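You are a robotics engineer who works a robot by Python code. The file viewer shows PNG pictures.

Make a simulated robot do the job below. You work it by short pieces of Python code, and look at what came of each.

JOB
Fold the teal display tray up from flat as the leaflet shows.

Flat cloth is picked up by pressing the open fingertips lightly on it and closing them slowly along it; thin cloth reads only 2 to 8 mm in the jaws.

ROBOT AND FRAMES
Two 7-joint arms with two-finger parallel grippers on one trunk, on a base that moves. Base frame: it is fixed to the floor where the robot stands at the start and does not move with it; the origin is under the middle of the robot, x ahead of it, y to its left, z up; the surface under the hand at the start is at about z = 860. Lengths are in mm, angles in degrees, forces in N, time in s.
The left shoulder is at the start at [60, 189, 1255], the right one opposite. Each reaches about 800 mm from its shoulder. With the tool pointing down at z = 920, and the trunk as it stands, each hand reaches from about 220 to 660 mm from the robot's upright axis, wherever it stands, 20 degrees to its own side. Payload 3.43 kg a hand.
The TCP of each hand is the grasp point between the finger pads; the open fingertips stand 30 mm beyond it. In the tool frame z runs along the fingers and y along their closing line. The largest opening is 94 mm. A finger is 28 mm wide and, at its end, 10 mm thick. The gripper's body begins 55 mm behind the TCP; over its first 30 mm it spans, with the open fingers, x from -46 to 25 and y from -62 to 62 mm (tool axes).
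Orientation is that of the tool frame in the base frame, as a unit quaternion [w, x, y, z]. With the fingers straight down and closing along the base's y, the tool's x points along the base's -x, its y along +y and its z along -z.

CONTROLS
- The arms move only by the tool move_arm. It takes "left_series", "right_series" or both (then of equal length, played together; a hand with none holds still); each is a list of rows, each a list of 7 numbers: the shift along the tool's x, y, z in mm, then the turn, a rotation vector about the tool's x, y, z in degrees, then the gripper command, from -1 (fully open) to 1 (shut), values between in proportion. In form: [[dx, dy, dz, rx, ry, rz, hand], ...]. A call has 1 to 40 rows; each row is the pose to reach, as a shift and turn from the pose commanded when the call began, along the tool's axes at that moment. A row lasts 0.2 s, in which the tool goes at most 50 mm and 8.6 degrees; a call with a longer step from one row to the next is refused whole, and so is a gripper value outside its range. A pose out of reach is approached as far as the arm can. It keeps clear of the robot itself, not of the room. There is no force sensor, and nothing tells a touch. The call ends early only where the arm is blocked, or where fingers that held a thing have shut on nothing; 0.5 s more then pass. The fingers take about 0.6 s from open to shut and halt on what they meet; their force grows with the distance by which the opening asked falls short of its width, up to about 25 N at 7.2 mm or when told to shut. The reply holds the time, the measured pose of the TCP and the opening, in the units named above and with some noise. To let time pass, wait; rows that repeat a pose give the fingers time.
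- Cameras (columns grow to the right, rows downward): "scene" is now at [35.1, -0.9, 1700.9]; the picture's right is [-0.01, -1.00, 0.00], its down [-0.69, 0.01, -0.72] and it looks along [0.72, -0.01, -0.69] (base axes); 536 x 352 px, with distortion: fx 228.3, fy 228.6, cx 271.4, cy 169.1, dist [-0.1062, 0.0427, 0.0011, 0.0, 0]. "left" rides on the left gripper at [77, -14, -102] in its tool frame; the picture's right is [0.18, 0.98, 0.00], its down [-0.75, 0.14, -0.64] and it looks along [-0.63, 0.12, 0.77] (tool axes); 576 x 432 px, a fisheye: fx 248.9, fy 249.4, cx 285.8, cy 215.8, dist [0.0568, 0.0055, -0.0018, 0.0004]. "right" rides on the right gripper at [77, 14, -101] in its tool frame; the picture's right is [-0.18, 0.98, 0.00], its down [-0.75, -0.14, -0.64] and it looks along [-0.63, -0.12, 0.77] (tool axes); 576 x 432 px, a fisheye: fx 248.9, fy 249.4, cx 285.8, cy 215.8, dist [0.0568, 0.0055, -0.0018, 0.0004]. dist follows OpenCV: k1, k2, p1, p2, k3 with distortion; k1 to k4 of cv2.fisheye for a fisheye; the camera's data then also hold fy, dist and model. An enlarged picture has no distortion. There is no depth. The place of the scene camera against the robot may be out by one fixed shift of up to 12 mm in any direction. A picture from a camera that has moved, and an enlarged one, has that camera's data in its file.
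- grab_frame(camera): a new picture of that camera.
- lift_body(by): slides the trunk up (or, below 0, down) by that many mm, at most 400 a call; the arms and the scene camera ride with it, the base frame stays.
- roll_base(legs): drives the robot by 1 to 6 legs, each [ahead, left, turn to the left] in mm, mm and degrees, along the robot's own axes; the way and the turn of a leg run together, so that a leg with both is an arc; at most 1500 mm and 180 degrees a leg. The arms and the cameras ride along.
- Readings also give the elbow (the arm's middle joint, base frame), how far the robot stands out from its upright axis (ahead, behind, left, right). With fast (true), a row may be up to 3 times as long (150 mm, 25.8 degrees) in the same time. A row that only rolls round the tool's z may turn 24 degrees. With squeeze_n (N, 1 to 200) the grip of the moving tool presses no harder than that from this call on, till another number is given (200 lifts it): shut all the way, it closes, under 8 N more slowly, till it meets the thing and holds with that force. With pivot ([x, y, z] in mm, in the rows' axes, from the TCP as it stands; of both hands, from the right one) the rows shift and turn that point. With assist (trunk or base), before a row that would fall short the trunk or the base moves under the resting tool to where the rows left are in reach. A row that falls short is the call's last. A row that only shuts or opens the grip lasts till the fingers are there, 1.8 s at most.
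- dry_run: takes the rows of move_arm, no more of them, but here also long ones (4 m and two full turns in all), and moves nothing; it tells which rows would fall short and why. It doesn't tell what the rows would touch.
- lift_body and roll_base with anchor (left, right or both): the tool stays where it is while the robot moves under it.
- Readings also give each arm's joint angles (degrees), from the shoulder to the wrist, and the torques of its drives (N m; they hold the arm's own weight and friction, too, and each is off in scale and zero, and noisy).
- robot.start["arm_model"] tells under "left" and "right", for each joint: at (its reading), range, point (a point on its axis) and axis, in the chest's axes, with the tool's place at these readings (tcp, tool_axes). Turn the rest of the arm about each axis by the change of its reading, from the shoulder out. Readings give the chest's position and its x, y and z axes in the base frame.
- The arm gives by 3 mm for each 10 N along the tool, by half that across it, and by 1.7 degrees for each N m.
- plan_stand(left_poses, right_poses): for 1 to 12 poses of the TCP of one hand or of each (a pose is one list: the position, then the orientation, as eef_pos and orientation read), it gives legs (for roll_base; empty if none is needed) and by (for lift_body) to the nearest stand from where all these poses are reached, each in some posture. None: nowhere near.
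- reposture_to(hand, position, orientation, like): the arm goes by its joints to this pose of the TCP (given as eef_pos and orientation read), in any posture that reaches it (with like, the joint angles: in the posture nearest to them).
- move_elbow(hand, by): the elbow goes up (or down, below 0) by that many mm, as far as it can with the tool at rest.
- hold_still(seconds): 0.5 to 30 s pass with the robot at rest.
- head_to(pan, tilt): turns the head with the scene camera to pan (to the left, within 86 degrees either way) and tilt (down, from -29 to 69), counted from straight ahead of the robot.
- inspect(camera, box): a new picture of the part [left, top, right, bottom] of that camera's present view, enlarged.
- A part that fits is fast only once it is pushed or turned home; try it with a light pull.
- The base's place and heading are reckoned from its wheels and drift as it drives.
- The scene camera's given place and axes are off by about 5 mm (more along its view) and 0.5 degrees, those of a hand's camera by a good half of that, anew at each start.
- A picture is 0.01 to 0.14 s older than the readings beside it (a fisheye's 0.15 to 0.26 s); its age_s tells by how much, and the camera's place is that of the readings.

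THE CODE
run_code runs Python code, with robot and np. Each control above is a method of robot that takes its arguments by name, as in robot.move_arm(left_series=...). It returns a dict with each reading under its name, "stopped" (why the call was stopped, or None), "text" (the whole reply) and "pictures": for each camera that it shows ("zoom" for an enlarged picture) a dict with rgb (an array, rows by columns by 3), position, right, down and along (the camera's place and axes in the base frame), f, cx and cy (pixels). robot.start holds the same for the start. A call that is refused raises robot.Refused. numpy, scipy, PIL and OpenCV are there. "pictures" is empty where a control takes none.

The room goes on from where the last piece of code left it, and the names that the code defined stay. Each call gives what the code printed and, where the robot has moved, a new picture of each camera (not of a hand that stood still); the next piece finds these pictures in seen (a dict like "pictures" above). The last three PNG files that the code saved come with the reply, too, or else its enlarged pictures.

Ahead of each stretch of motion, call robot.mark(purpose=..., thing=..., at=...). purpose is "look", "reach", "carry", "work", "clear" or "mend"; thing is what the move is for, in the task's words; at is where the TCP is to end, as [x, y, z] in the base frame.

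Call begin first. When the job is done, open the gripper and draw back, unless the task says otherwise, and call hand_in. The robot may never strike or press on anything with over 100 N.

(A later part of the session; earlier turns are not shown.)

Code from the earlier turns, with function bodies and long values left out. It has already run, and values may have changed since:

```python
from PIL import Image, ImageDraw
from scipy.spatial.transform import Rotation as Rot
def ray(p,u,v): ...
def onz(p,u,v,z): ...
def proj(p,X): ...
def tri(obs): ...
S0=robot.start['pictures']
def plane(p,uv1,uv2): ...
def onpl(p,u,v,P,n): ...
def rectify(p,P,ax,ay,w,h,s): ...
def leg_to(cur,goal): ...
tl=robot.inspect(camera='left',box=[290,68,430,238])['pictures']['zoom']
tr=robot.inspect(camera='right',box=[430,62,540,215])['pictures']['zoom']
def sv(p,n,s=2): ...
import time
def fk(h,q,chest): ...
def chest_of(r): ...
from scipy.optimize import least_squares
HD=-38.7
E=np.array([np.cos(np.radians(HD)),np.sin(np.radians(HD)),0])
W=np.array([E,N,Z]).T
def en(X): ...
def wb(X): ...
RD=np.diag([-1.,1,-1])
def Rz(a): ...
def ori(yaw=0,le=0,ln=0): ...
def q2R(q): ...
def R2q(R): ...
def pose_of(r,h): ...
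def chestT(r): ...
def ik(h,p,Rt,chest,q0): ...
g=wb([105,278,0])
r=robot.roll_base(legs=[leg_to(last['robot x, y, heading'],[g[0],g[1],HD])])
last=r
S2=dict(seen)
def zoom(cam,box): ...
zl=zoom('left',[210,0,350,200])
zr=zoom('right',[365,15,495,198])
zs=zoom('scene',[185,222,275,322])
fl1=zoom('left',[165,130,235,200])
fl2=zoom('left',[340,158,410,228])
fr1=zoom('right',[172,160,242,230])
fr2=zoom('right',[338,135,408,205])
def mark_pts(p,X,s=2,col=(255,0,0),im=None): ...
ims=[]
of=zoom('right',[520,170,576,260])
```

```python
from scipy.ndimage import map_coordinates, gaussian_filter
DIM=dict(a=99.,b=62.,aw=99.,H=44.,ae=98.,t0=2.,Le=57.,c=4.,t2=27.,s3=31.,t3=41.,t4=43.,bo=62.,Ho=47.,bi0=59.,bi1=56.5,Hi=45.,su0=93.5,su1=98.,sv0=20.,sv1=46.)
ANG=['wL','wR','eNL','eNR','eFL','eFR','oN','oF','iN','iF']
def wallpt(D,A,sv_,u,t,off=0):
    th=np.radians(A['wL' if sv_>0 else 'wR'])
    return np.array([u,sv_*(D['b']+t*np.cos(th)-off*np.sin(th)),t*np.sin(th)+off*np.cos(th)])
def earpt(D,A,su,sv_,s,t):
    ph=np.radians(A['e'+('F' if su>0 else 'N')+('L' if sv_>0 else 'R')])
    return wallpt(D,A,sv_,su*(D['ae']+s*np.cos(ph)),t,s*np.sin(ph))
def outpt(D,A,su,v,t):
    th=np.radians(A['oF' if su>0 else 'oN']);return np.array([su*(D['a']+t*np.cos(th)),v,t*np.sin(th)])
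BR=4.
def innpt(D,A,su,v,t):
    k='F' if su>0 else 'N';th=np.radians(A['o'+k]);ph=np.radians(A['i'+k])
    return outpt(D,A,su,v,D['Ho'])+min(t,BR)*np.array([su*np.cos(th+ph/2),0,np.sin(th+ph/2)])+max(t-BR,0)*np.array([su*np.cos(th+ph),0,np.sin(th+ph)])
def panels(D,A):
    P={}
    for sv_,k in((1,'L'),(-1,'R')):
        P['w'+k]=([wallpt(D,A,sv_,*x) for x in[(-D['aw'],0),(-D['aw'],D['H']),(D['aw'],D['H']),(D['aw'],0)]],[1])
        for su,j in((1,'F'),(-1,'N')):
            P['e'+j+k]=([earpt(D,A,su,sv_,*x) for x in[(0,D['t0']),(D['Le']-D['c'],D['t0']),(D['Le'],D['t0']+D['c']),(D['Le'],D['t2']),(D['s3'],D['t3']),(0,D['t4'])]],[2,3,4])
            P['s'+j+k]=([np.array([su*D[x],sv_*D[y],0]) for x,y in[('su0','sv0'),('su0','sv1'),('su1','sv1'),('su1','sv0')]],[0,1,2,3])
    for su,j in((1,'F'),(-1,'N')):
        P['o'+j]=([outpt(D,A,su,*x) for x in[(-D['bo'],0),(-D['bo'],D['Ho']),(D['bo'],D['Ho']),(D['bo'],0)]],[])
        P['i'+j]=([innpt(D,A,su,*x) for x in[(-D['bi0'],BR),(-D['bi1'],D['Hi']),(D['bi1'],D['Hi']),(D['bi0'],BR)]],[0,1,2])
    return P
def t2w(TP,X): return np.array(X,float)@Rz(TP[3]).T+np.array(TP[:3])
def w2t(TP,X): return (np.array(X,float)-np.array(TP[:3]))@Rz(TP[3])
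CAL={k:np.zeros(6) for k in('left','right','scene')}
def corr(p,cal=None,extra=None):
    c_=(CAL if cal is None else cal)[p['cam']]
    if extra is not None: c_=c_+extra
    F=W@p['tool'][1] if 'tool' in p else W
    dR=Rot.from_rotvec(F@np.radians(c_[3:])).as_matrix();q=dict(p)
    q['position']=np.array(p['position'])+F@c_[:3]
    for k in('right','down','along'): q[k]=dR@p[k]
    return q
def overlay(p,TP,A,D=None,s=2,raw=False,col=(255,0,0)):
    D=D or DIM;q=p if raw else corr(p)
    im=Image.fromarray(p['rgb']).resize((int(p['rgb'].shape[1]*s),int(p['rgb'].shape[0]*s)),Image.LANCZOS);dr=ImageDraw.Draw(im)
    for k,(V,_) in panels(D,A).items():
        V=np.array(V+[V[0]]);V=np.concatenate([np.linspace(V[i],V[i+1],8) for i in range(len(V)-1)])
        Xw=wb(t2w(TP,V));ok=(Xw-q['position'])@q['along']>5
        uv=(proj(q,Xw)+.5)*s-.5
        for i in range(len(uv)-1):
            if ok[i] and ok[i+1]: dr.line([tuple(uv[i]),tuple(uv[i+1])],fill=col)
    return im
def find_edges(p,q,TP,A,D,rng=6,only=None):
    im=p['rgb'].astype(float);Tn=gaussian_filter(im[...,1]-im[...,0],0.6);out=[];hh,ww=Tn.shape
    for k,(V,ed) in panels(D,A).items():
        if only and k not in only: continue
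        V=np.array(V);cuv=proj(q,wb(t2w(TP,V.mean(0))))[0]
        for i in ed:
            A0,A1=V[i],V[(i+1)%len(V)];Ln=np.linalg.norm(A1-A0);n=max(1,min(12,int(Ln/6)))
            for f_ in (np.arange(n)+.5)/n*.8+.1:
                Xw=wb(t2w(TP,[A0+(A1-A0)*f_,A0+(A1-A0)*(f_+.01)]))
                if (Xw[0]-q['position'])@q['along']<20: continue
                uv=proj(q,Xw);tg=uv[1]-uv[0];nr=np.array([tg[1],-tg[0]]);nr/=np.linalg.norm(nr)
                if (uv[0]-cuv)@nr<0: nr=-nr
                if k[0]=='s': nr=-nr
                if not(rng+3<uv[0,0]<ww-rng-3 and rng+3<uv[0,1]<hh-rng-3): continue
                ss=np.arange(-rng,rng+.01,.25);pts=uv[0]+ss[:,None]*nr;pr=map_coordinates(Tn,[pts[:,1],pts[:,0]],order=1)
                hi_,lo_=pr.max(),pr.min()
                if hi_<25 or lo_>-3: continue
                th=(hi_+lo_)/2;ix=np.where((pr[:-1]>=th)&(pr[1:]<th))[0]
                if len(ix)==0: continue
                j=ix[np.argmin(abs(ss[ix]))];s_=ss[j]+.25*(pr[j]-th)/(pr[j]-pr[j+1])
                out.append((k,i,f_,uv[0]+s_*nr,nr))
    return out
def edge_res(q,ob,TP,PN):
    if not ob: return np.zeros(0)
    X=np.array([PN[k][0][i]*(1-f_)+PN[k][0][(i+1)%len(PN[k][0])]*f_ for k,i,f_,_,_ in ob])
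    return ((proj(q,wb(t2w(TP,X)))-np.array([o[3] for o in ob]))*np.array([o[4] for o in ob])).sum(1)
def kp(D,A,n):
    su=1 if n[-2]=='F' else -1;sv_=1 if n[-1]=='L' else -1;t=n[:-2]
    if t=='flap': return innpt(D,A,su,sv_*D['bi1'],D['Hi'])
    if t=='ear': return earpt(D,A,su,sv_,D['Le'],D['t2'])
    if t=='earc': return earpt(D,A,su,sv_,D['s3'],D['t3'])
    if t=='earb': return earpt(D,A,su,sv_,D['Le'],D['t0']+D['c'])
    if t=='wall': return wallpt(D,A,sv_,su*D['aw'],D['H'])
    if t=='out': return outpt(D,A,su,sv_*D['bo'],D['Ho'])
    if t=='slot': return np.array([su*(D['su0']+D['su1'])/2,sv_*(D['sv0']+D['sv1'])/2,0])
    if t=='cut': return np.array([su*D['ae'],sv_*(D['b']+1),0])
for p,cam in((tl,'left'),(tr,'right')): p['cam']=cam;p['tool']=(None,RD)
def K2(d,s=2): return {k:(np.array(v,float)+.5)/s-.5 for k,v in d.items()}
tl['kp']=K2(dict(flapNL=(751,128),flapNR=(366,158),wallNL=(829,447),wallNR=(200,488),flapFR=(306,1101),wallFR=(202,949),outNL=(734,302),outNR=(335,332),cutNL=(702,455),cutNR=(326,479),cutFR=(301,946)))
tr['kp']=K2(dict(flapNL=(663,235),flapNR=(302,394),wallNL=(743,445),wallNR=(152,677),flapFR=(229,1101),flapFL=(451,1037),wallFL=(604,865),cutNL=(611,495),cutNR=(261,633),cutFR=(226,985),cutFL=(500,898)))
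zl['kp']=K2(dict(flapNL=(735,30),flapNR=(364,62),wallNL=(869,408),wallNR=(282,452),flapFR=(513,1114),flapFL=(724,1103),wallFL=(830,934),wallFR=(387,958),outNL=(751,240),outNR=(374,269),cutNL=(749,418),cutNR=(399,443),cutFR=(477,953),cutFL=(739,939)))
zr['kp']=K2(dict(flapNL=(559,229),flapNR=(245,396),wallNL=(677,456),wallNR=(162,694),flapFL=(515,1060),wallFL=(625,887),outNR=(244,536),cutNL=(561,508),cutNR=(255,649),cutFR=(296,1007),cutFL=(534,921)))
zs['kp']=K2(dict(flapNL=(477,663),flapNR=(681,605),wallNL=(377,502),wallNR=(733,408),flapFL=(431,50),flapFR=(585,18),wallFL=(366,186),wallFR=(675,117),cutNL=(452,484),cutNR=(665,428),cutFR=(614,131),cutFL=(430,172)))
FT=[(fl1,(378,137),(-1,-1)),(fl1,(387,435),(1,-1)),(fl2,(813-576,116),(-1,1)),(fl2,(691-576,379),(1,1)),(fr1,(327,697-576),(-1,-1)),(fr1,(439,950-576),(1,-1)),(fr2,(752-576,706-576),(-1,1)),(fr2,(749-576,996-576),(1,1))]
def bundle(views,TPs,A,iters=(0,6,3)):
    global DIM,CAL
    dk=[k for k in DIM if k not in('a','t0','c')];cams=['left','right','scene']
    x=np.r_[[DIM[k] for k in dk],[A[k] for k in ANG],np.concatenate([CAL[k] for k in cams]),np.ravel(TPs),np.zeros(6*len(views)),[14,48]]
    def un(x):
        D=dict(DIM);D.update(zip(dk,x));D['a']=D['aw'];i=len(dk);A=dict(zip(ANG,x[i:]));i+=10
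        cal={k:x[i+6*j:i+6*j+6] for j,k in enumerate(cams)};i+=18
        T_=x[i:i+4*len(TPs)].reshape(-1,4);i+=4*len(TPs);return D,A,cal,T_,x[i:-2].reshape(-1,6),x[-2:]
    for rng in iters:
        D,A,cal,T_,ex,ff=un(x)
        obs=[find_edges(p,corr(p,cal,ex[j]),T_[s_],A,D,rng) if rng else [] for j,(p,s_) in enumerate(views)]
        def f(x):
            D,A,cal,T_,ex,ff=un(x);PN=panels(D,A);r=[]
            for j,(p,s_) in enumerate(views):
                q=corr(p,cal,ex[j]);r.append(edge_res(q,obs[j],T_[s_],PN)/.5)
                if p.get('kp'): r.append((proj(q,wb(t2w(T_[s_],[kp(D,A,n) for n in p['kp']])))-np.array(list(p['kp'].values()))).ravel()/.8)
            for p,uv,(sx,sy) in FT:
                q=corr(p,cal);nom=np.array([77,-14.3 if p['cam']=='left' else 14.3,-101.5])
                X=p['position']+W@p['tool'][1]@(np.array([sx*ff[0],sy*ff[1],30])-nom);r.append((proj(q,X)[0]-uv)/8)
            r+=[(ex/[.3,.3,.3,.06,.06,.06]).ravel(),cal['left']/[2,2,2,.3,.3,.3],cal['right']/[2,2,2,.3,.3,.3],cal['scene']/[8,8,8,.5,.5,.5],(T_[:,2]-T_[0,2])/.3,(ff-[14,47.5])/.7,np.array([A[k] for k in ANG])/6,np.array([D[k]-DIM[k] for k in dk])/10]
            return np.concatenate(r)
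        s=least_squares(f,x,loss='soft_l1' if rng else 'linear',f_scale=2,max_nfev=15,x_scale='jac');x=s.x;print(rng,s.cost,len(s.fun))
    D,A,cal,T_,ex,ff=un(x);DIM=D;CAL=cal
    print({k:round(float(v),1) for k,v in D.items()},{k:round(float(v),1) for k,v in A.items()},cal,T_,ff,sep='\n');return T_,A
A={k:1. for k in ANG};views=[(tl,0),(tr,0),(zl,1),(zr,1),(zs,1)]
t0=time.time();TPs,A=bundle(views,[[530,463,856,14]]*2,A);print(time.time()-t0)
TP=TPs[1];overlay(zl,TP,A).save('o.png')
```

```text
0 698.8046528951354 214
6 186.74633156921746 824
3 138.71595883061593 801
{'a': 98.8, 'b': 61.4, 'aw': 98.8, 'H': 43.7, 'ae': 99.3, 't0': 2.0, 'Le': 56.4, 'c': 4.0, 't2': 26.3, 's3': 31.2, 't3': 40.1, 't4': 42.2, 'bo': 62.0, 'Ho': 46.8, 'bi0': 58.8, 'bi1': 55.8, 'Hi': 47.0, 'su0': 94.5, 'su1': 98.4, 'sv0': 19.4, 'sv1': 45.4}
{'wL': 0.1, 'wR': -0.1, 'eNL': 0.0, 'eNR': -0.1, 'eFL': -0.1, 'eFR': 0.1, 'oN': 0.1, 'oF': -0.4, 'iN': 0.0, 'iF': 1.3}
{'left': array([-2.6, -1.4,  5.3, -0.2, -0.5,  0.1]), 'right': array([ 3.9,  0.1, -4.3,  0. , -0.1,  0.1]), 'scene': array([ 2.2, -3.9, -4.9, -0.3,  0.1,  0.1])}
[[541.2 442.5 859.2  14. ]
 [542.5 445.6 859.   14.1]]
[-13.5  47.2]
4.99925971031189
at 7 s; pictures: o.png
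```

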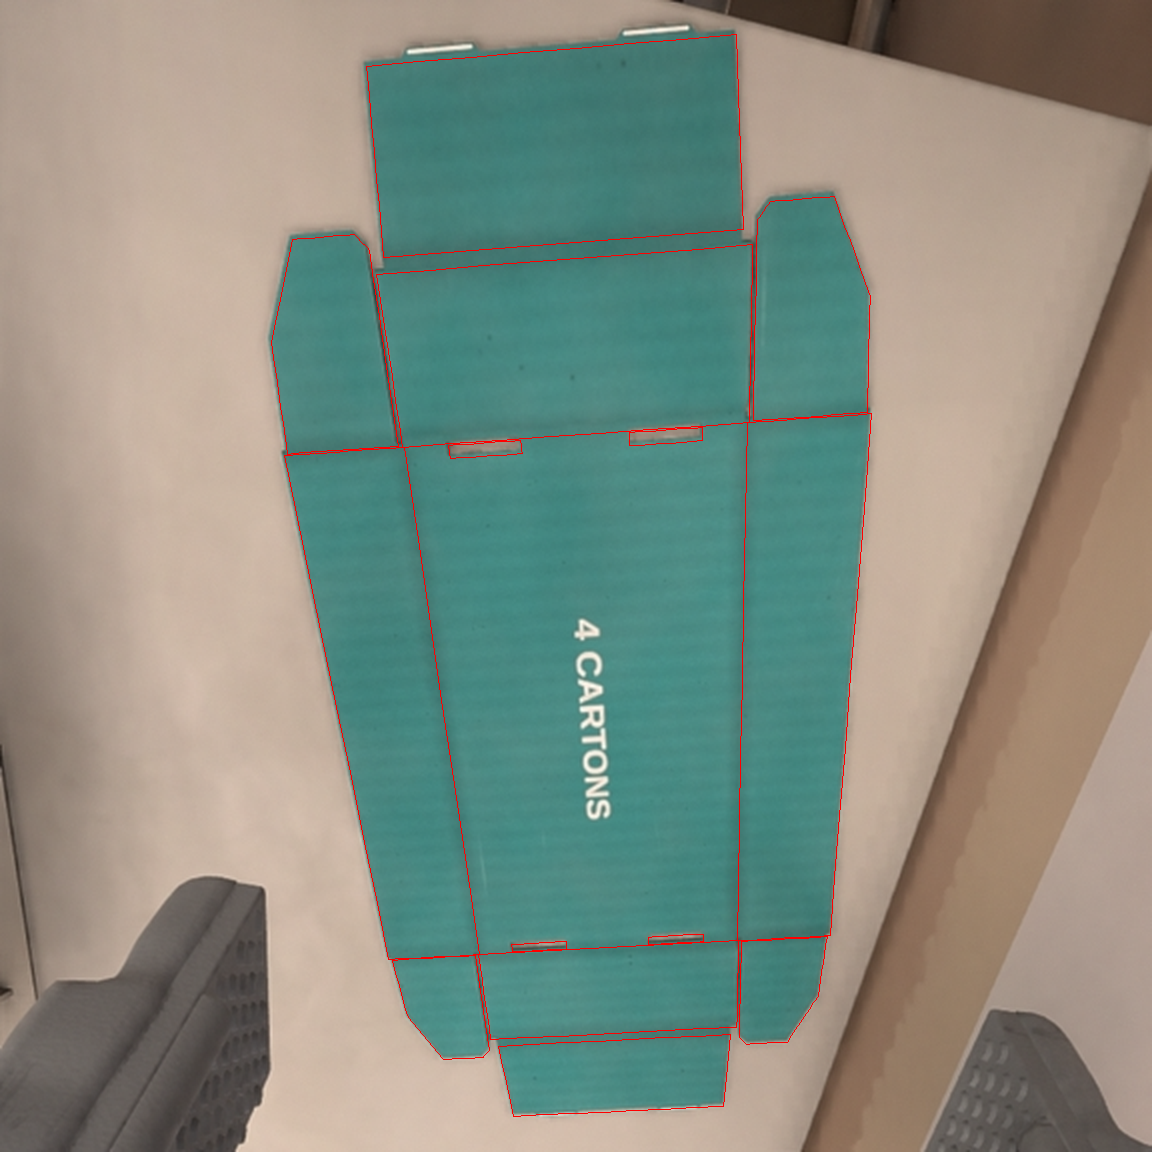

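```python
FT=[(p,uv,(-sx,sy)) for p,uv,(sx,sy) in FT]
TPs,A=bundle(views,TPs,A,iters=(0,5,3));TP=TPs[1]
def onzT(p,u,v,z,s=1): return en(onz(corr(p),(u+.5)/s-.5,(v+.5)/s-.5,z))
def tag(pics,r):
    o={}
    for k,p in pics.items():
        p=dict(p);p['cam']=k
        if k in('left','right'): p['tool']=pose_of(r,k)
        o[k]=p
    return o
S2=tag(S2,last)
print('table',[onzT(zr,*uv,TP[2]-1.5,2) for uv in[(980,111),(0,366),(560,1152)]],[onzT(zl,*uv,TP[2]-1.5,2) for uv in[(660,0),(1152,125),(803,1152)]])
print('leaflet top',en(tri([(corr(S2['right']),297,66),(corr(S2['scene']),304,281)])[0]),'gusset',onzT(zs,942,424,860,2),onzT(zs,928,52,860,2),onzT(zs,930,584,860,2))
# wall: line where the brown dado meets the light paint, seen by two cameras
o1,n1=plane(corr(zl),(576,310),(495,506));o2,n2=plane(corr(zr),(576,215),(373,576))
X=np.linalg.solve(np.array([n1,n2,E]),[n1@o1,n2@o2,600]);print('wall',en(X))
```

```text
0 23.879371127334142 214
5 96.7734374947314 820
3 63.732157938888975 802
{'a': 98.8, 'b': 61.3, 'aw': 98.8, 'H': 43.7, 'ae': 99.2, 't0': 2.0, 'Le': 56.3, 'c': 4.0, 't2': 26.3, 's3': 31.2, 't3': 40.1, 't4': 42.2, 'bo': 62.0, 'Ho': 46.7, 'bi0': 58.8, 'bi1': 55.8, 'Hi': 46.9, 'su0': 94.5, 'su1': 98.3, 'sv0': 19.4, 'sv1': 45.4}
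{'wL': 0.1, 'wR': -0.1, 'eNL': 0.0, 'eNR': -0.1, 'eFL': -0.1, 'eFR': 0.1, 'oN': 0.1, 'oF': -0.4, 'iN': -0.0, 'iF': 1.3}
{'left': array([-2.1, -1.5,  4.6, -0.2, -0.5,  0.1]), 'right': array([ 4.4,  0.2, -5. ,  0. , -0.1,  0.1]), 'scene': array([ 1.9, -3.9, -4.4, -0.3,  0.1,  0.1])}
[[540.5 442.3 860.2  14. ]
 [542.  445.5 860.   14.1]]
[13.8 47.4]
table [array([338.5, 588.3, 858.5]), array([342.6, 248.6, 858.5]), array([794.7, 596.6, 858.5])] [array([339. , 429. , 858.5]), array([335.8, 584.8, 858.5]), array([737.5, 597.3, 858.5])]
leaflet top [ 378.8  170.1 1129.5] gusset [462.4 193.9 860. ] [713.9 188.3 860. ] [378.5 205.8 860. ]
wall [600.  621.5 942.6]
at 7 s; pictures: none, as the robot has not moved
```

```python
for i in range(4):
    r=robot.grab_frame(camera='right');print(list(r.keys()) if i==0 else '',r['pictures']['right']['position'],r['pictures']['right']['along']*1000)
from scipy.spatial.transform import Slerp
from scipy.interpolate import PchipInterpolator
CMD={h:[*pose_of(last,h),94.] for h in('left','right')}
def gcmd(gap): return float(np.clip(1-2*gap/94.,-1,1))
def path(h,wps,smooth=True):
    # wps: (n rows, position, R, gap); None keeps the former value
    p,R_,g=CMD[h];ts=[0];Ps=[p];Rs=[R_];Gs=[g]
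    for n,p2,R2,g2 in wps:
        ts.append(ts[-1]+n);Ps.append(Ps[-1] if p2 is None else np.array(p2,float));Rs.append(Rs[-1] if R2 is None else R2);Gs.append(Gs[-1] if g2 is None else g2)
    tt=np.arange(1,ts[-1]+1);Ps=np.array(Ps)
    P=PchipInterpolator(ts,Ps)(tt) if smooth else np.stack([np.interp(tt,ts,Ps[:,i]) for i in range(3)],1)
    return list(zip(P,Slerp(ts,Rot.from_matrix(np.array(Rs)))(tt).as_matrix(),np.interp(tt,ts,Gs)))
def rows(h,tr_):
    p0,R0,_=CMD[h]
    return [[float(x) for x in np.r_[(p-p0)@R0,np.degrees(Rot.from_matrix(R0.T@R_).as_rotvec()),gcmd(g)]] for p,R_,g in tr_]
def pad(L_,R_):
    d={h:list(t) for h,t in(('left',L_),('right',R_)) if t};n=max(len(t) for t in d.values())
    return {h:t+[t[-1]]*(n-len(t)) for h,t in d.items()}
def boxpts(x0,x1,y0,y1,z0,z1,st=10):
    g=[np.linspace(a,b,max(2,int(abs(b-a)/st)+2)) for a,b in((x0,x1),(y0,y1),(z0,z1))]
    P=np.array(np.meshgrid(*g)).reshape(3,-1).T
    return P[(P[:,0]==x0)|(P[:,0]==x1)|(P[:,1]==y0)|(P[:,1]==y1)|(P[:,2]==z0)|(P[:,2]==z1)]
def cyl(a,b,r,st=18):
    ax=b-a;Ln=np.linalg.norm(ax);ax=ax/Ln;u=np.cross(ax,[.3,.5,.81]);u/=np.linalg.norm(u);v=np.cross(ax,u);an=np.linspace(0,2*np.pi,16,endpoint=False)
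    ring=r*(np.cos(an)[:,None]*u+np.sin(an)[:,None]*v)
    return np.concatenate([a+ax*t+ring for t in np.linspace(0,Ln,int(Ln/st)+2)]+[a-ax*r*.7+ring*.7,b+ax*r*.7+ring*.7,[a-ax*r,b+ax*r]])
def fingerpts(g,st=10):
    return np.concatenate([boxpts(-14,14,s*g/2,s*(g/2+t),z0,z1,st) for s in(-1,1) for t,z0,z1 in((10,5,30),(17,-55,5))])
def handpts(h,g):
    cy=-14 if h=='left' else 14
    return np.concatenate([fingerpts(g),boxpts(-46,25,-62,62,-110,-55),boxpts(-20,20,-g/2-22,g/2+22,-75,-45),boxpts(62,105,cy-20,cy+20,-130,-88),boxpts(40,80,cy-12,cy+12,-140,-115),cyl(np.array([0,0,-115.]),np.array([0,0,-205.]),48)])
from scipy.spatial import cKDTree
LEAF=np.array([[e,18+(178-18)*t,860+272*t] for e in np.arange(375,825,15) for t in np.linspace(0,1,20)]+[[e,198-60*t,860+200*t] for e in(462,712) for t in np.linspace(0,1,14)])
def check(L_=None,R_=None,dry=True):
    d=pad(L_,R_);n=len(next(iter(d.values())));ch=chestT(last);q={h:np.array(last[h+'_joint angles']) for h in CMD};m=dict(hands=(999,0),leaf=(999,0),wall=(999,0),ik=(0,0),dq=(0,0))
    for i in range(n):
        C_={}
        for h in CMD:
            p,Rm,g=d[h][i] if h in d else CMD[h]
            q2,e=ik(h,p,Rm,ch,q[h]);m['dq']=max(m['dq'],(round(float(abs(q2-q[h]).max())),i));q[h]=q2;m['ik']=max(m['ik'],(round(float(e),1),i));P,_=fk(h,q2,ch)
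            C_[h]=np.concatenate([handpts(h,g)@Rm.T+p,cyl(P[5],P[4],50),cyl(P[4],P[3],65)])
        m['hands']=min(m['hands'],(round(float(cKDTree(C_['left']).query(C_['right'])[0].min())),i))
        m['leaf']=min(m['leaf'],(round(float(cKDTree(LEAF).query(np.concatenate(list(C_.values())))[0].min())),i))
        m['wall']=min(m['wall'],(round(float((np.where(C_['left'][:,2]>1320,575,605)-C_['left'][:,1]).min())),i))
    print(n,'rows',m,q)
    if dry: print(robot.dry_run(**{h+'_series':rows(h,t) for h,t in d.items()})['text'])
LOG=[]
def go(L_=None,R_=None,**kw):
    global last,PIC
    d=pad(L_,R_);r=robot.move_arm(**{h+'_series':rows(h,t) for h,t in d.items()},**kw);last=r;PIC=tag(r['pictures'],r);LOG.append(r)
    for h,t in d.items():
        if r['stopped']: CMD[h]=[*pose_of(r,h),t[-1][2]]
        else: CMD[h]=list(t[-1])
    rep(r);return r
def rep(r):
    print('t',r['time_s'],'stopped',r['stopped'],'chest',en(r['chest position']))
    for h in CMD:
        p,Rm=pose_of(r,h);print(' ',h,p,'err',p-CMD[h][0],np.degrees(Rot.from_matrix(Rm@CMD[h][1].T).as_rotvec()),'gap',r[h+'_finger_gap'],'q',np.array(r[h+'_joint angles']),'tq',r[h+'_joint torques'])
def mk(purpose,thing,p): robot.mark(purpose=purpose,thing=thing,at=[float(x) for x in wb(p)])
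print(CMD)
```

```text
['stopped', 'text', 'taken', 'pictures'] [ 378.3  -95.5 1353.5] [ 417.8 -484.6 -768.5]
 [ 378.3  -95.5 1353.5] [ 417.8 -484.6 -768.5]
 [ 378.3  -95.5 1353.5] [ 417.8 -484.6 -768.5]
 [ 378.3  -95.5 1353.5] [ 417.8 -484.6 -768.5]
{'left': [array([ 485.2,  443.7, 1235.6]), array([[-1., -0., -0.],
       [-0.,  1., -0.],
       [ 0., -0., -1.]]), 94.0], 'right': [array([ 430. ,  148.3, 1251.9]), array([[-1., -0., -0.],
       [-0.,  1., -0.],
       [ 0., -0., -1.]]), 94.0]}
at 7 s; pictures: none, as the robot has not moved
```

```python
CAMR={};CAMP={'left':np.array([77,-14.3,-101.6]),'right':np.array([77,14.3,-101.4])}
def camF(p): return W.T@Rot.from_matrix(np.array([p['right'],p['down'],p['along']]).T).as_matrix()
for h in CMD:
    CAMR[h]=Rot.from_matrix([pose_of(r_,h)[1].T@camF(s_[h]) for r_,s_ in((robot.start,S0),(last,S2))]).mean().as_matrix()
def campose(p,h):
    Rm=camF(p)@CAMR[h].T;return en(p['position'])-Rm@CAMP[h],Rm
for h in CMD: CMD[h][:2]=campose(S2[h],h);print(CMD[h][0])
def tcp_for(X,Rm,c_): return np.array(X,float)-Rm@np.array(c_,float)
def TO(TP,yaw=0,lu=0,lv=0): return Rz(TP[3])@ori(yaw,lu,lv)
Rh=TO(TP,90,0,-28);ph=tcp_for(t2w(TP,[0,-44,22]),Rh,[14,0,30]);print(ph)
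R_=path('right',[(5,[455,275,1235],ori(35,0,-2),None),(4,[500,350,1110],ori(65,0,-10),None),(7,ph,Rh,None)])
L_=path('left',[(5,[460,500,1170],None,None),(11,[440,520,990],ori(0,0,2),None)])
check(L_,R_)
```

```text
[ 484.6  443.2 1236.5]
[ 431.5  147.8 1251.8]
[553.1 401.2 915.1]
16 rows {'hands': (34, 9), 'leaf': (62, 10), 'wall': (-15, 15), 'ik': (0.0, 15), 'dq': (14, 9)} {'left': array([ 11.8,  28.3,  67.9,  80.2,  25.6,   4.4, -37.6]), 'right': array([ -27.7,   81.7,   29. ,   38.1,   51.8,   35.5, -120.2])}
every row is in reach
at 7 s; pictures: scene
```

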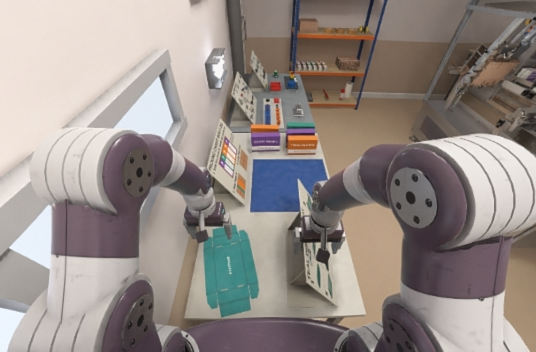

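```python
L_=path('left',[(5,[455,478,1170],None,None),(11,[430,478,990],None,None)])
R_=path('right',[(5,[460,262,1235],ori(35,0,-2),None),(4,[505,335,1110],ori(65,0,-12),None),(7,ph,Rh,None)])
check(L_,R_)
```

```text
16 rows {'hands': (18, 9), 'leaf': (48, 10), 'wall': (30, 15), 'ik': (0.0, 15), 'dq': (16, 8)} {'left': array([  1.9,  43.8,  41.4, 103.2,   0. ,  -8.3,  -2. ]), 'right': array([ -27.7,   81.6,   29.2,   37.8,   51.7,   35.6, -120.1])}
every row is in reach
at 7 s; pictures: scene
```

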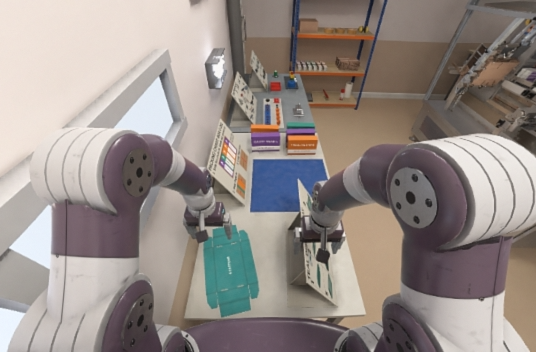

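```python
L_=path('left',[(5,[445,480,1170],None,None),(11,[420,480,990],None,None)])
R_=path('right',[(5,[462,262,1235],ori(35,0,-2),None),(4,[510,333,1110],ori(65,0,-13),None),(7,ph,Rh,None)])
check(L_,R_,dry=False)
mk('reach','teal display tray',ph);r=go(L_,R_)
for h in CMD: p,Rm=campose(PIC[h],h);print(h,p-CMD[h][0],np.degrees(Rot.from_matrix(Rm@CMD[h][1].T).as_rotvec()))
S3=PIC
overlay(PIC['left'],TP,A).save('ol.png');overlay(PIC['right'],TP,A).save('or.png')
```

```text
16 rows {'hands': (23, 10), 'leaf': (44, 10), 'wall': (28, 13), 'ik': (0.0, 15), 'dq': (17, 8)} {'left': array([  2.4,  43.1,  42.8, 104.3,   0. , -10. ,  -2.5]), 'right': array([ -27.7,   81.7,   29. ,   38.1,   51.8,   35.5, -120.2])}
t 10.8 stopped None chest [ 107.3  278.8 1373.1]
  left [420.3 479.1 991.5] err [ 0.3 -0.9  1.5] [ 0.2 -0.1  0.1] gap 94.0 q [  2.6  42.2  43.4 104.3   0.   -9.9  -2.6] tq [0.01, -10.05, -5.1, 0.45, 0.0, 0.02, 0.01]
  right [549.6 400.8 916.7] err [-3.5 -0.3  1.6] [-0.2  0.1  0. ] gap 94.0 q [ -28.1   80.1   30.5   38.5   51.9   35.2 -120. ] tq [-0.25, -17.07, -8.13, -3.4, 0.29, 0.32, 0.03]
Traceback (most recent call last):
  File "code22", line 6, in <module>
    for h in CMD: p,Rm=campose(PIC[h],h);print(h,p-CMD[h][0],np.degrees(Rot.from_matrix(Rm@CMD[h][1].T).as_rotvec()))
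                               ~~~^^^
KeyError: 'left'
at 11 s; pictures: scene, right, left
```

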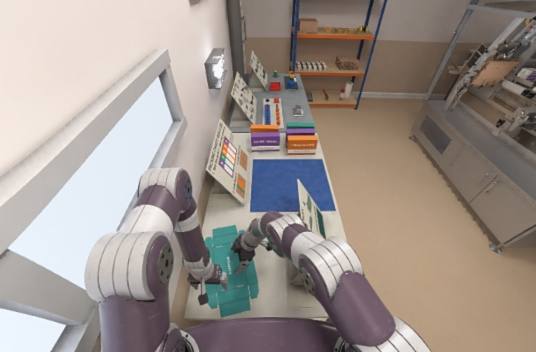

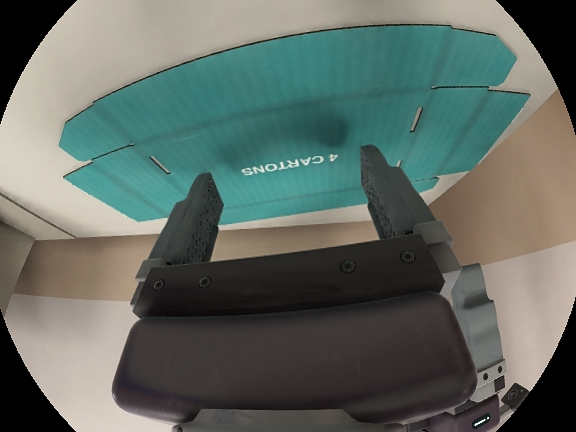

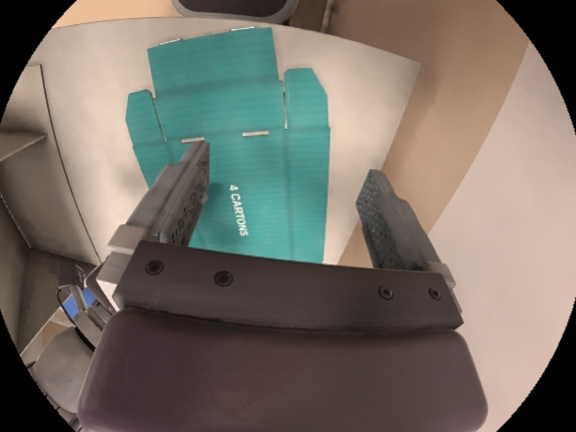

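```python
def grab(cams=('left','right')):
    o={}
    for k in cams: o.update(tag(robot.grab_frame(camera=k)['pictures'],last))
    return o
def camrep(P_):
    for h in CMD:
        if h in P_: p,Rm=campose(P_[h],h);print(' cam',h,p,'err',p-CMD[h][0],np.degrees(Rot.from_matrix(Rm@CMD[h][1].T).as_rotvec()))
S3=tag(seen,last);camrep(S3)
z3l=zoom('left',[115,18,345,250]);z3r=zoom('right',[380,15,540,190]);z3r2=zoom('right',[50,70,210,230]);z3s=zoom('scene',[185,222,275,322])
sv(np.vstack([np.hstack([overlay(z3l,TP,A,s=1),overlay(z3r,TP,A,s=1)]),np.hstack([overlay(S3['left'],TP,A,s=1),overlay(S3['right'],TP,A,s=1)])]),'o',1.3)
```

```text
cam left [419.2 479.6 992.6] err [-0.8 -0.4  2.6] [ 0.  -0.   0.1]
 cam right [549.9 401.7 918.1] err [-3.2  0.5  3. ] [-0.2  0.2  0. ]
at 11 s; pictures: o.png
```

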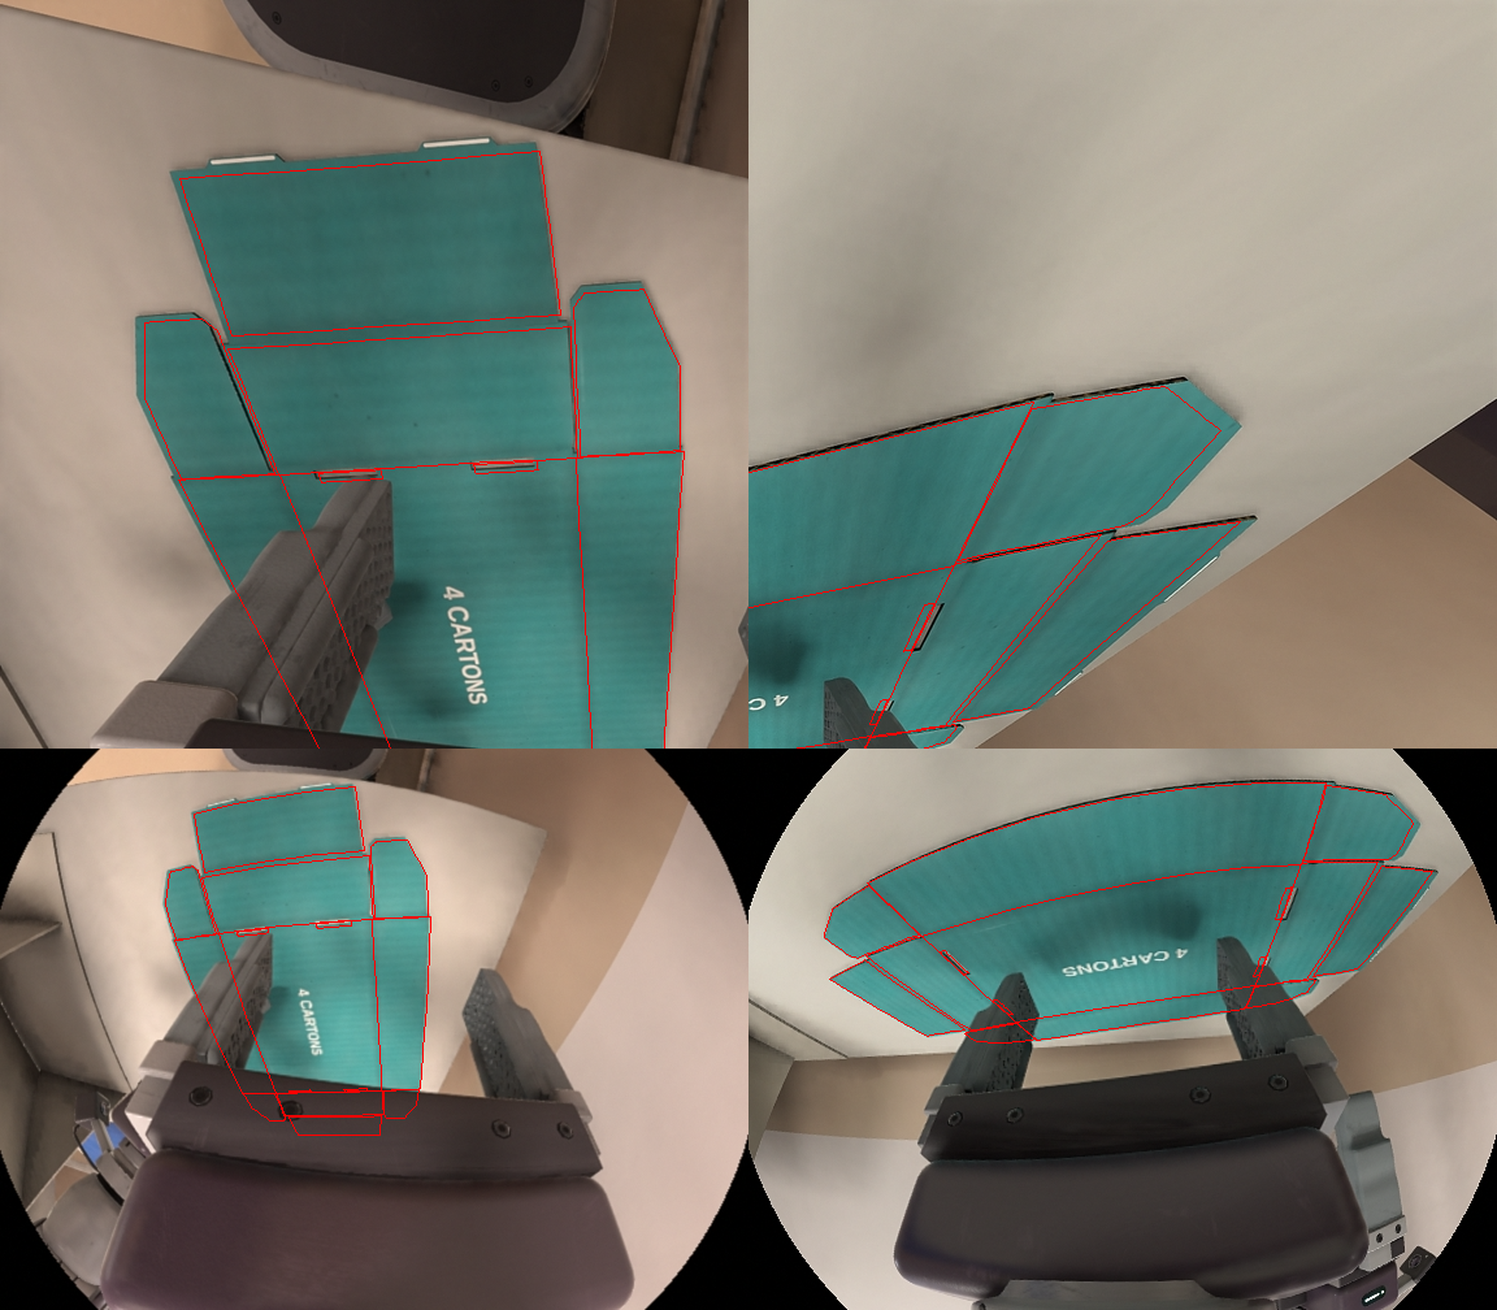

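```python
z3l['kp']=K2(dict(flapNL=(537,142),flapNR=(170,172),wallNR=(172,476),wallNL=(683,448),earNR=(135,317),earNL=(641,282)),1.3)
z3r['kp']=K2(dict(flapNR=(1256-749,519),wallNR=(1052-749,399),earNR=(1241-749,426)),1.3)
S3['right']['kp']=K2(dict(flapNR=(530,95),flapFR=(63,177),wallNR=(451,27),wallFR=(93,102)),1)
views=[(tl,0),(tr,0),(zl,1),(zr,1),(zs,1),(z3l,1),(z3r,1),(z3r2,1),(S3['right'],1),(z3s,1)]
TPs,A=bundle(views,TPs,A,iters=(0,6,3));TP=TPs[1]
sv(np.vstack([np.hstack([overlay(z3l,TP,A,s=1),overlay(z3r,TP,A,s=1)]),np.hstack([overlay(zl,TP,A,s=1),overlay(z3r2,TP,A,s=1)])]),'o',1.3)
print(last['text'])
```

```text
0 30.4913124151275 270
6 306.1246708152881 1262
3 138.85146991725145 1226
{'a': 98.1, 'b': 61.0, 'aw': 98.1, 'H': 43.4, 'ae': 98.6, 't0': 2.0, 'Le': 56.0, 'c': 4.0, 't2': 26.2, 's3': 31.2, 't3': 39.9, 't4': 42.1, 'bo': 61.7, 'Ho': 46.5, 'bi0': 58.5, 'bi1': 55.5, 'Hi': 46.8, 'su0': 93.9, 'su1': 97.6, 'sv0': 19.3, 'sv1': 45.1}
{'wL': -0.0, 'wR': -0.0, 'eNL': -0.1, 'eNR': 0.1, 'eFL': -0.1, 'eFR': 0.2, 'oN': -0.1, 'oF': -0.1, 'iN': 0.4, 'iF': 0.6}
{'left': array([-2.5, -1.7,  5.1, -0.2, -0.4,  0.1]), 'right': array([ 3.8, -0.2, -4. , -0. , -0.1,  0. ]), 'scene': array([ 4.3, -4.7, -6.3, -0.4,  0.3,  0.2])}
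[[538.9 440.1 861.9  14.1]
 [539.8 444.  861.8  14.2]]
[13.7 47.2]
time_s: 10.8
left_eef_pos: [627.6, 111.1, 991.5]
left_orientation: [-0.001, 0.329, 0.944, 0.001]
left_finger_gap: 94.0
left_joint angles: [2.6, 42.2, 43.4, 104.3, 0.0, -9.9, -2.6]
left_joint torques: [0.01, -10.05, -5.1, 0.45, 0.0, 0.02, 0.01]
left_elbow: [635.4, 105.9, 1467.4]
right_eef_pos: [679.5, -30.8, 916.7]
right_orientation: [0.202, -0.524, 0.817, 0.131]
right_finger_gap: 94.0
right_joint angles: [-28.1, 80.1, 30.5, 38.5, 51.9, 35.2, -120.0]
right_joint torques: [-0.25, -17.07, -8.13, -3.4, 0.29, 0.32, 0.03]
right_elbow: [469.6, -87.9, 1312.3]
left joints allow a turn about the tool's z of: [170.0, -170.0]
right joints allow a turn about the tool's z of: [300.0, -60.0]
trunk travel left (down, up): [-947.0, 43.0]
robot x, y, heading: [253.5, 149.3, -38.6]
stands out: [520.0, 243.0, 267.0, 276.0]
chest position: [258.1, 150.5, 1373.1]
chest axes: [[0.7835, -0.6214, -0.0021], [0.6214, 0.7835, -0.0008], [0.0021, -0.0006, 1.0]]
head pan, tilt: [-0.6, 44.0]
at 11 s; pictures: o.png
```

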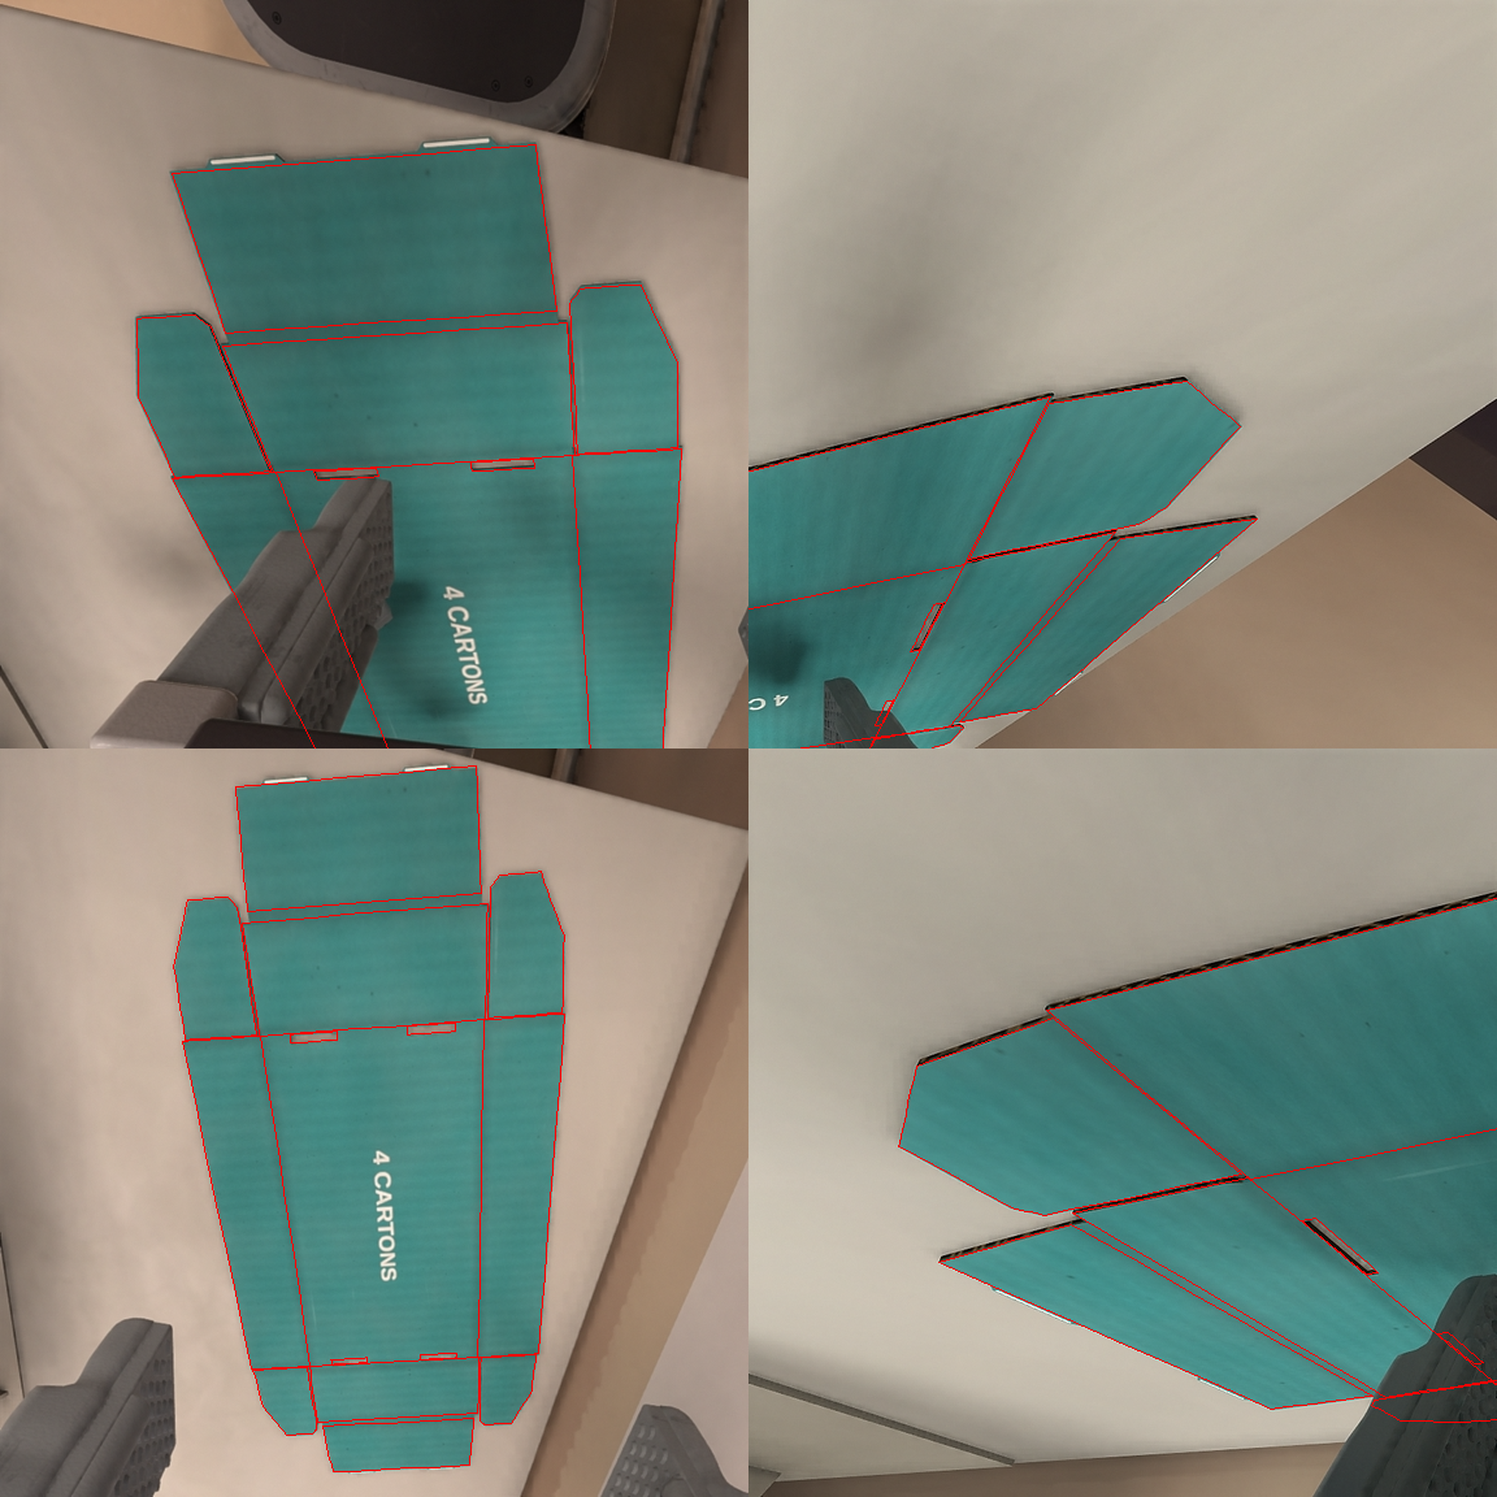

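```python
def sync(h,P_):
    p1,R1=campose(P_[h],h);p2,R2=pose_of(last,h);CMD[h][:2]=[(p1*2+p2)/3,Rot.from_matrix([R1,R1,R2]).mean().as_matrix()]
for h in CMD: sync(h,S3)
TP0=TP.copy();TP1=np.array([508,402,TP[2],0.])
def holdR(TP,w,u=0,v=-44,lean=28):
    Rm=TO(TP,90,0,-lean);return tcp_for(t2w(TP,[u,v,w]),Rm,[14,0,30]),Rm
mk('reach','teal display tray',holdR(TP,0)[0])
r=go(None,path('right',[(2,*holdR(TP,3),None),(3,*holdR(TP,-3),None)]))
P_=grab();camrep(P_)
```

```text
t 12.0 stopped None chest [ 104.8  276.4 1374.8]
  left [419.2 479.4 991.9] err [-0.4 -0.1 -0.3] [ 0.1 -0.  -0. ] gap 94.0 q [  2.5  42.3  43.3 104.2   0.   -9.8  -2.6] tq [-0.08, -9.41, -5.53, 0.02, 0.02, 0.05, -0.05]
  right [552.  398.1 895.3] err [ 1.  -1.5  3.4] [ 0.4  0.  -0.1] gap 94.0 q [ -27.4   87.1   27.    33.8   51.3   36.3 -119.7] tq [0.77, -12.72, -6.03, -2.47, -0.3, -0.43, -0.02]
 cam left [419.4 478.9 991.7] err [-0.1 -0.5 -0.5] [ 0. -0. -0.]
 cam right [552.9 397.9 895.3] err [ 1.9 -1.8  3.4] [ 0.3 -0.  -0.1]
at 12 s; pictures: scene, right
```

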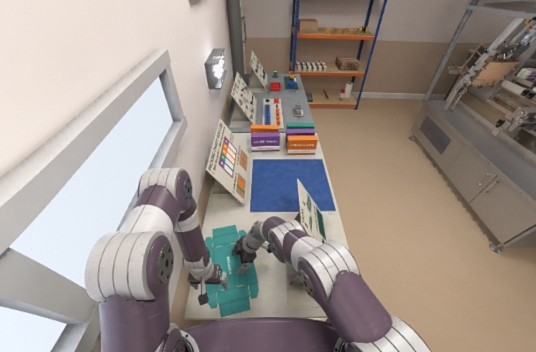

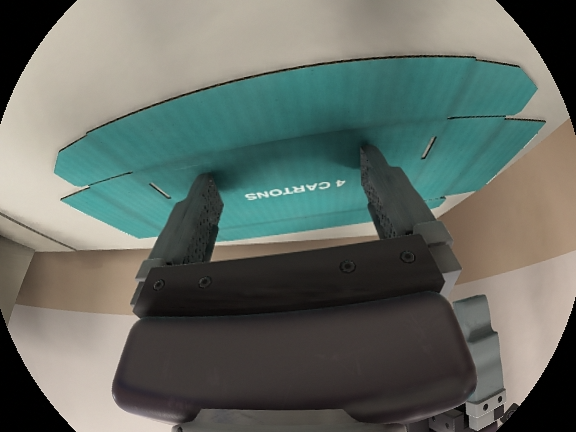

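```python
ss=(1-np.cos(np.linspace(0,np.pi,11)[1:]))/2
R_=[(*holdR(TP0+(TP1-TP0)*s,-2.5),94.) for s in ss]
Rl=TO(TP1,0,0,2.0);pl=tcp_for(t2w(TP1,[0,108.5,18]),Rl,[0,47,30])
L_=path('left',[(4,[440,478,950],None,None),(6,pl,Rl,None)])
check(L_,R_,dry=False)
mk('carry','teal display tray',R_[-1][0]);r=go(L_,R_)
P_=grab();camrep(P_)
def fit(views,TP,A,free=(),rngs=(8,4),only=None,pose=(0,1,3),verbose=True):
    x=np.r_[np.array(TP)[list(pose)],[A[k] for k in free]];x0=x.copy();npo=len(pose)
    def un(x):
        T_=np.array(TP,float);T_[list(pose)]=x[:npo];A2=dict(A);A2.update(zip(free,x[npo:]));return T_,A2
    qs=[corr(p) for p in views]
    for rng in rngs:
        T_,A2=un(x);obs=[find_edges(p,q,T_,A2,DIM,rng,only) if rng else [] for p,q in zip(views,qs)]
        def f(x):
            T_,A2=un(x);PN=panels(DIM,A2);r=[(x-x0)/30]
            for p,q,ob in zip(views,qs,obs):
                r.append(edge_res(q,ob,T_,PN)/.5)
                if p.get('kp'): r.append((proj(q,wb(t2w(T_,[kp(DIM,A2,n) for n in p['kp']])))-np.array(list(p['kp'].values()))).ravel()/.8)
            return np.concatenate(r)
        s=least_squares(f,x,loss='soft_l1',f_scale=2,max_nfev=30);x=s.x
    T_,A2=un(x)
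    if verbose: print('fit',T_,{k:round(float(A2[k]),1) for k in free},'n',len(s.fun),'med',round(float(np.median(abs(s.fun))),2))
    return T_,A2
sv(np.hstack([overlay(P_[h],TP1,A,s=1.4) for h in CMD]),'o',1)
```

```text
10 rows {'hands': (26, 9), 'leaf': (23, 9), 'wall': (29, 0), 'ik': (0.0, 9), 'dq': (19, 9)} {'left': array([  0.8,  83.2,  -3.3, 102.1, -45.8,  -2.7,  44.7]), 'right': array([ -26.4,   68.5,   55.3,   36.4,   76.5,   25.6, -135.5])}
t 14.5 stopped None chest [ 107.   277.5 1375. ]
  left [508.1 462.8 909.8] err [ 0.1 -1.8 -1.7] [ 0.2 -0.  -0.1] gap 94.0 q [  0.3  81.    1.5  99.8 -38.3  -3.   37.5] tq [-0.43, -13.31, -5.96, -0.52, 0.03, -0.01, -0.05]
  right [512.8 356.6 893.6] err [4.8 0.4 1.2] [ 0.7 -0.1  0.3] gap 93.6 q [ -25.8   68.4   53.7   38.9   79.    26.  -138.9] tq [-0.72, -9.21, -2.57, 0.57, -0.56, -0.07, -0.01]
 cam left [507.4 463.4 910.3] err [-0.6 -1.2 -1.2] [ 0.1 -0.1 -0.2]
 cam right [512.6 355.7 893.9] err [ 4.6 -0.6  1.5] [ 0.6 -0.1  0.2]
at 14 s; pictures: scene, right, left, o.png
```

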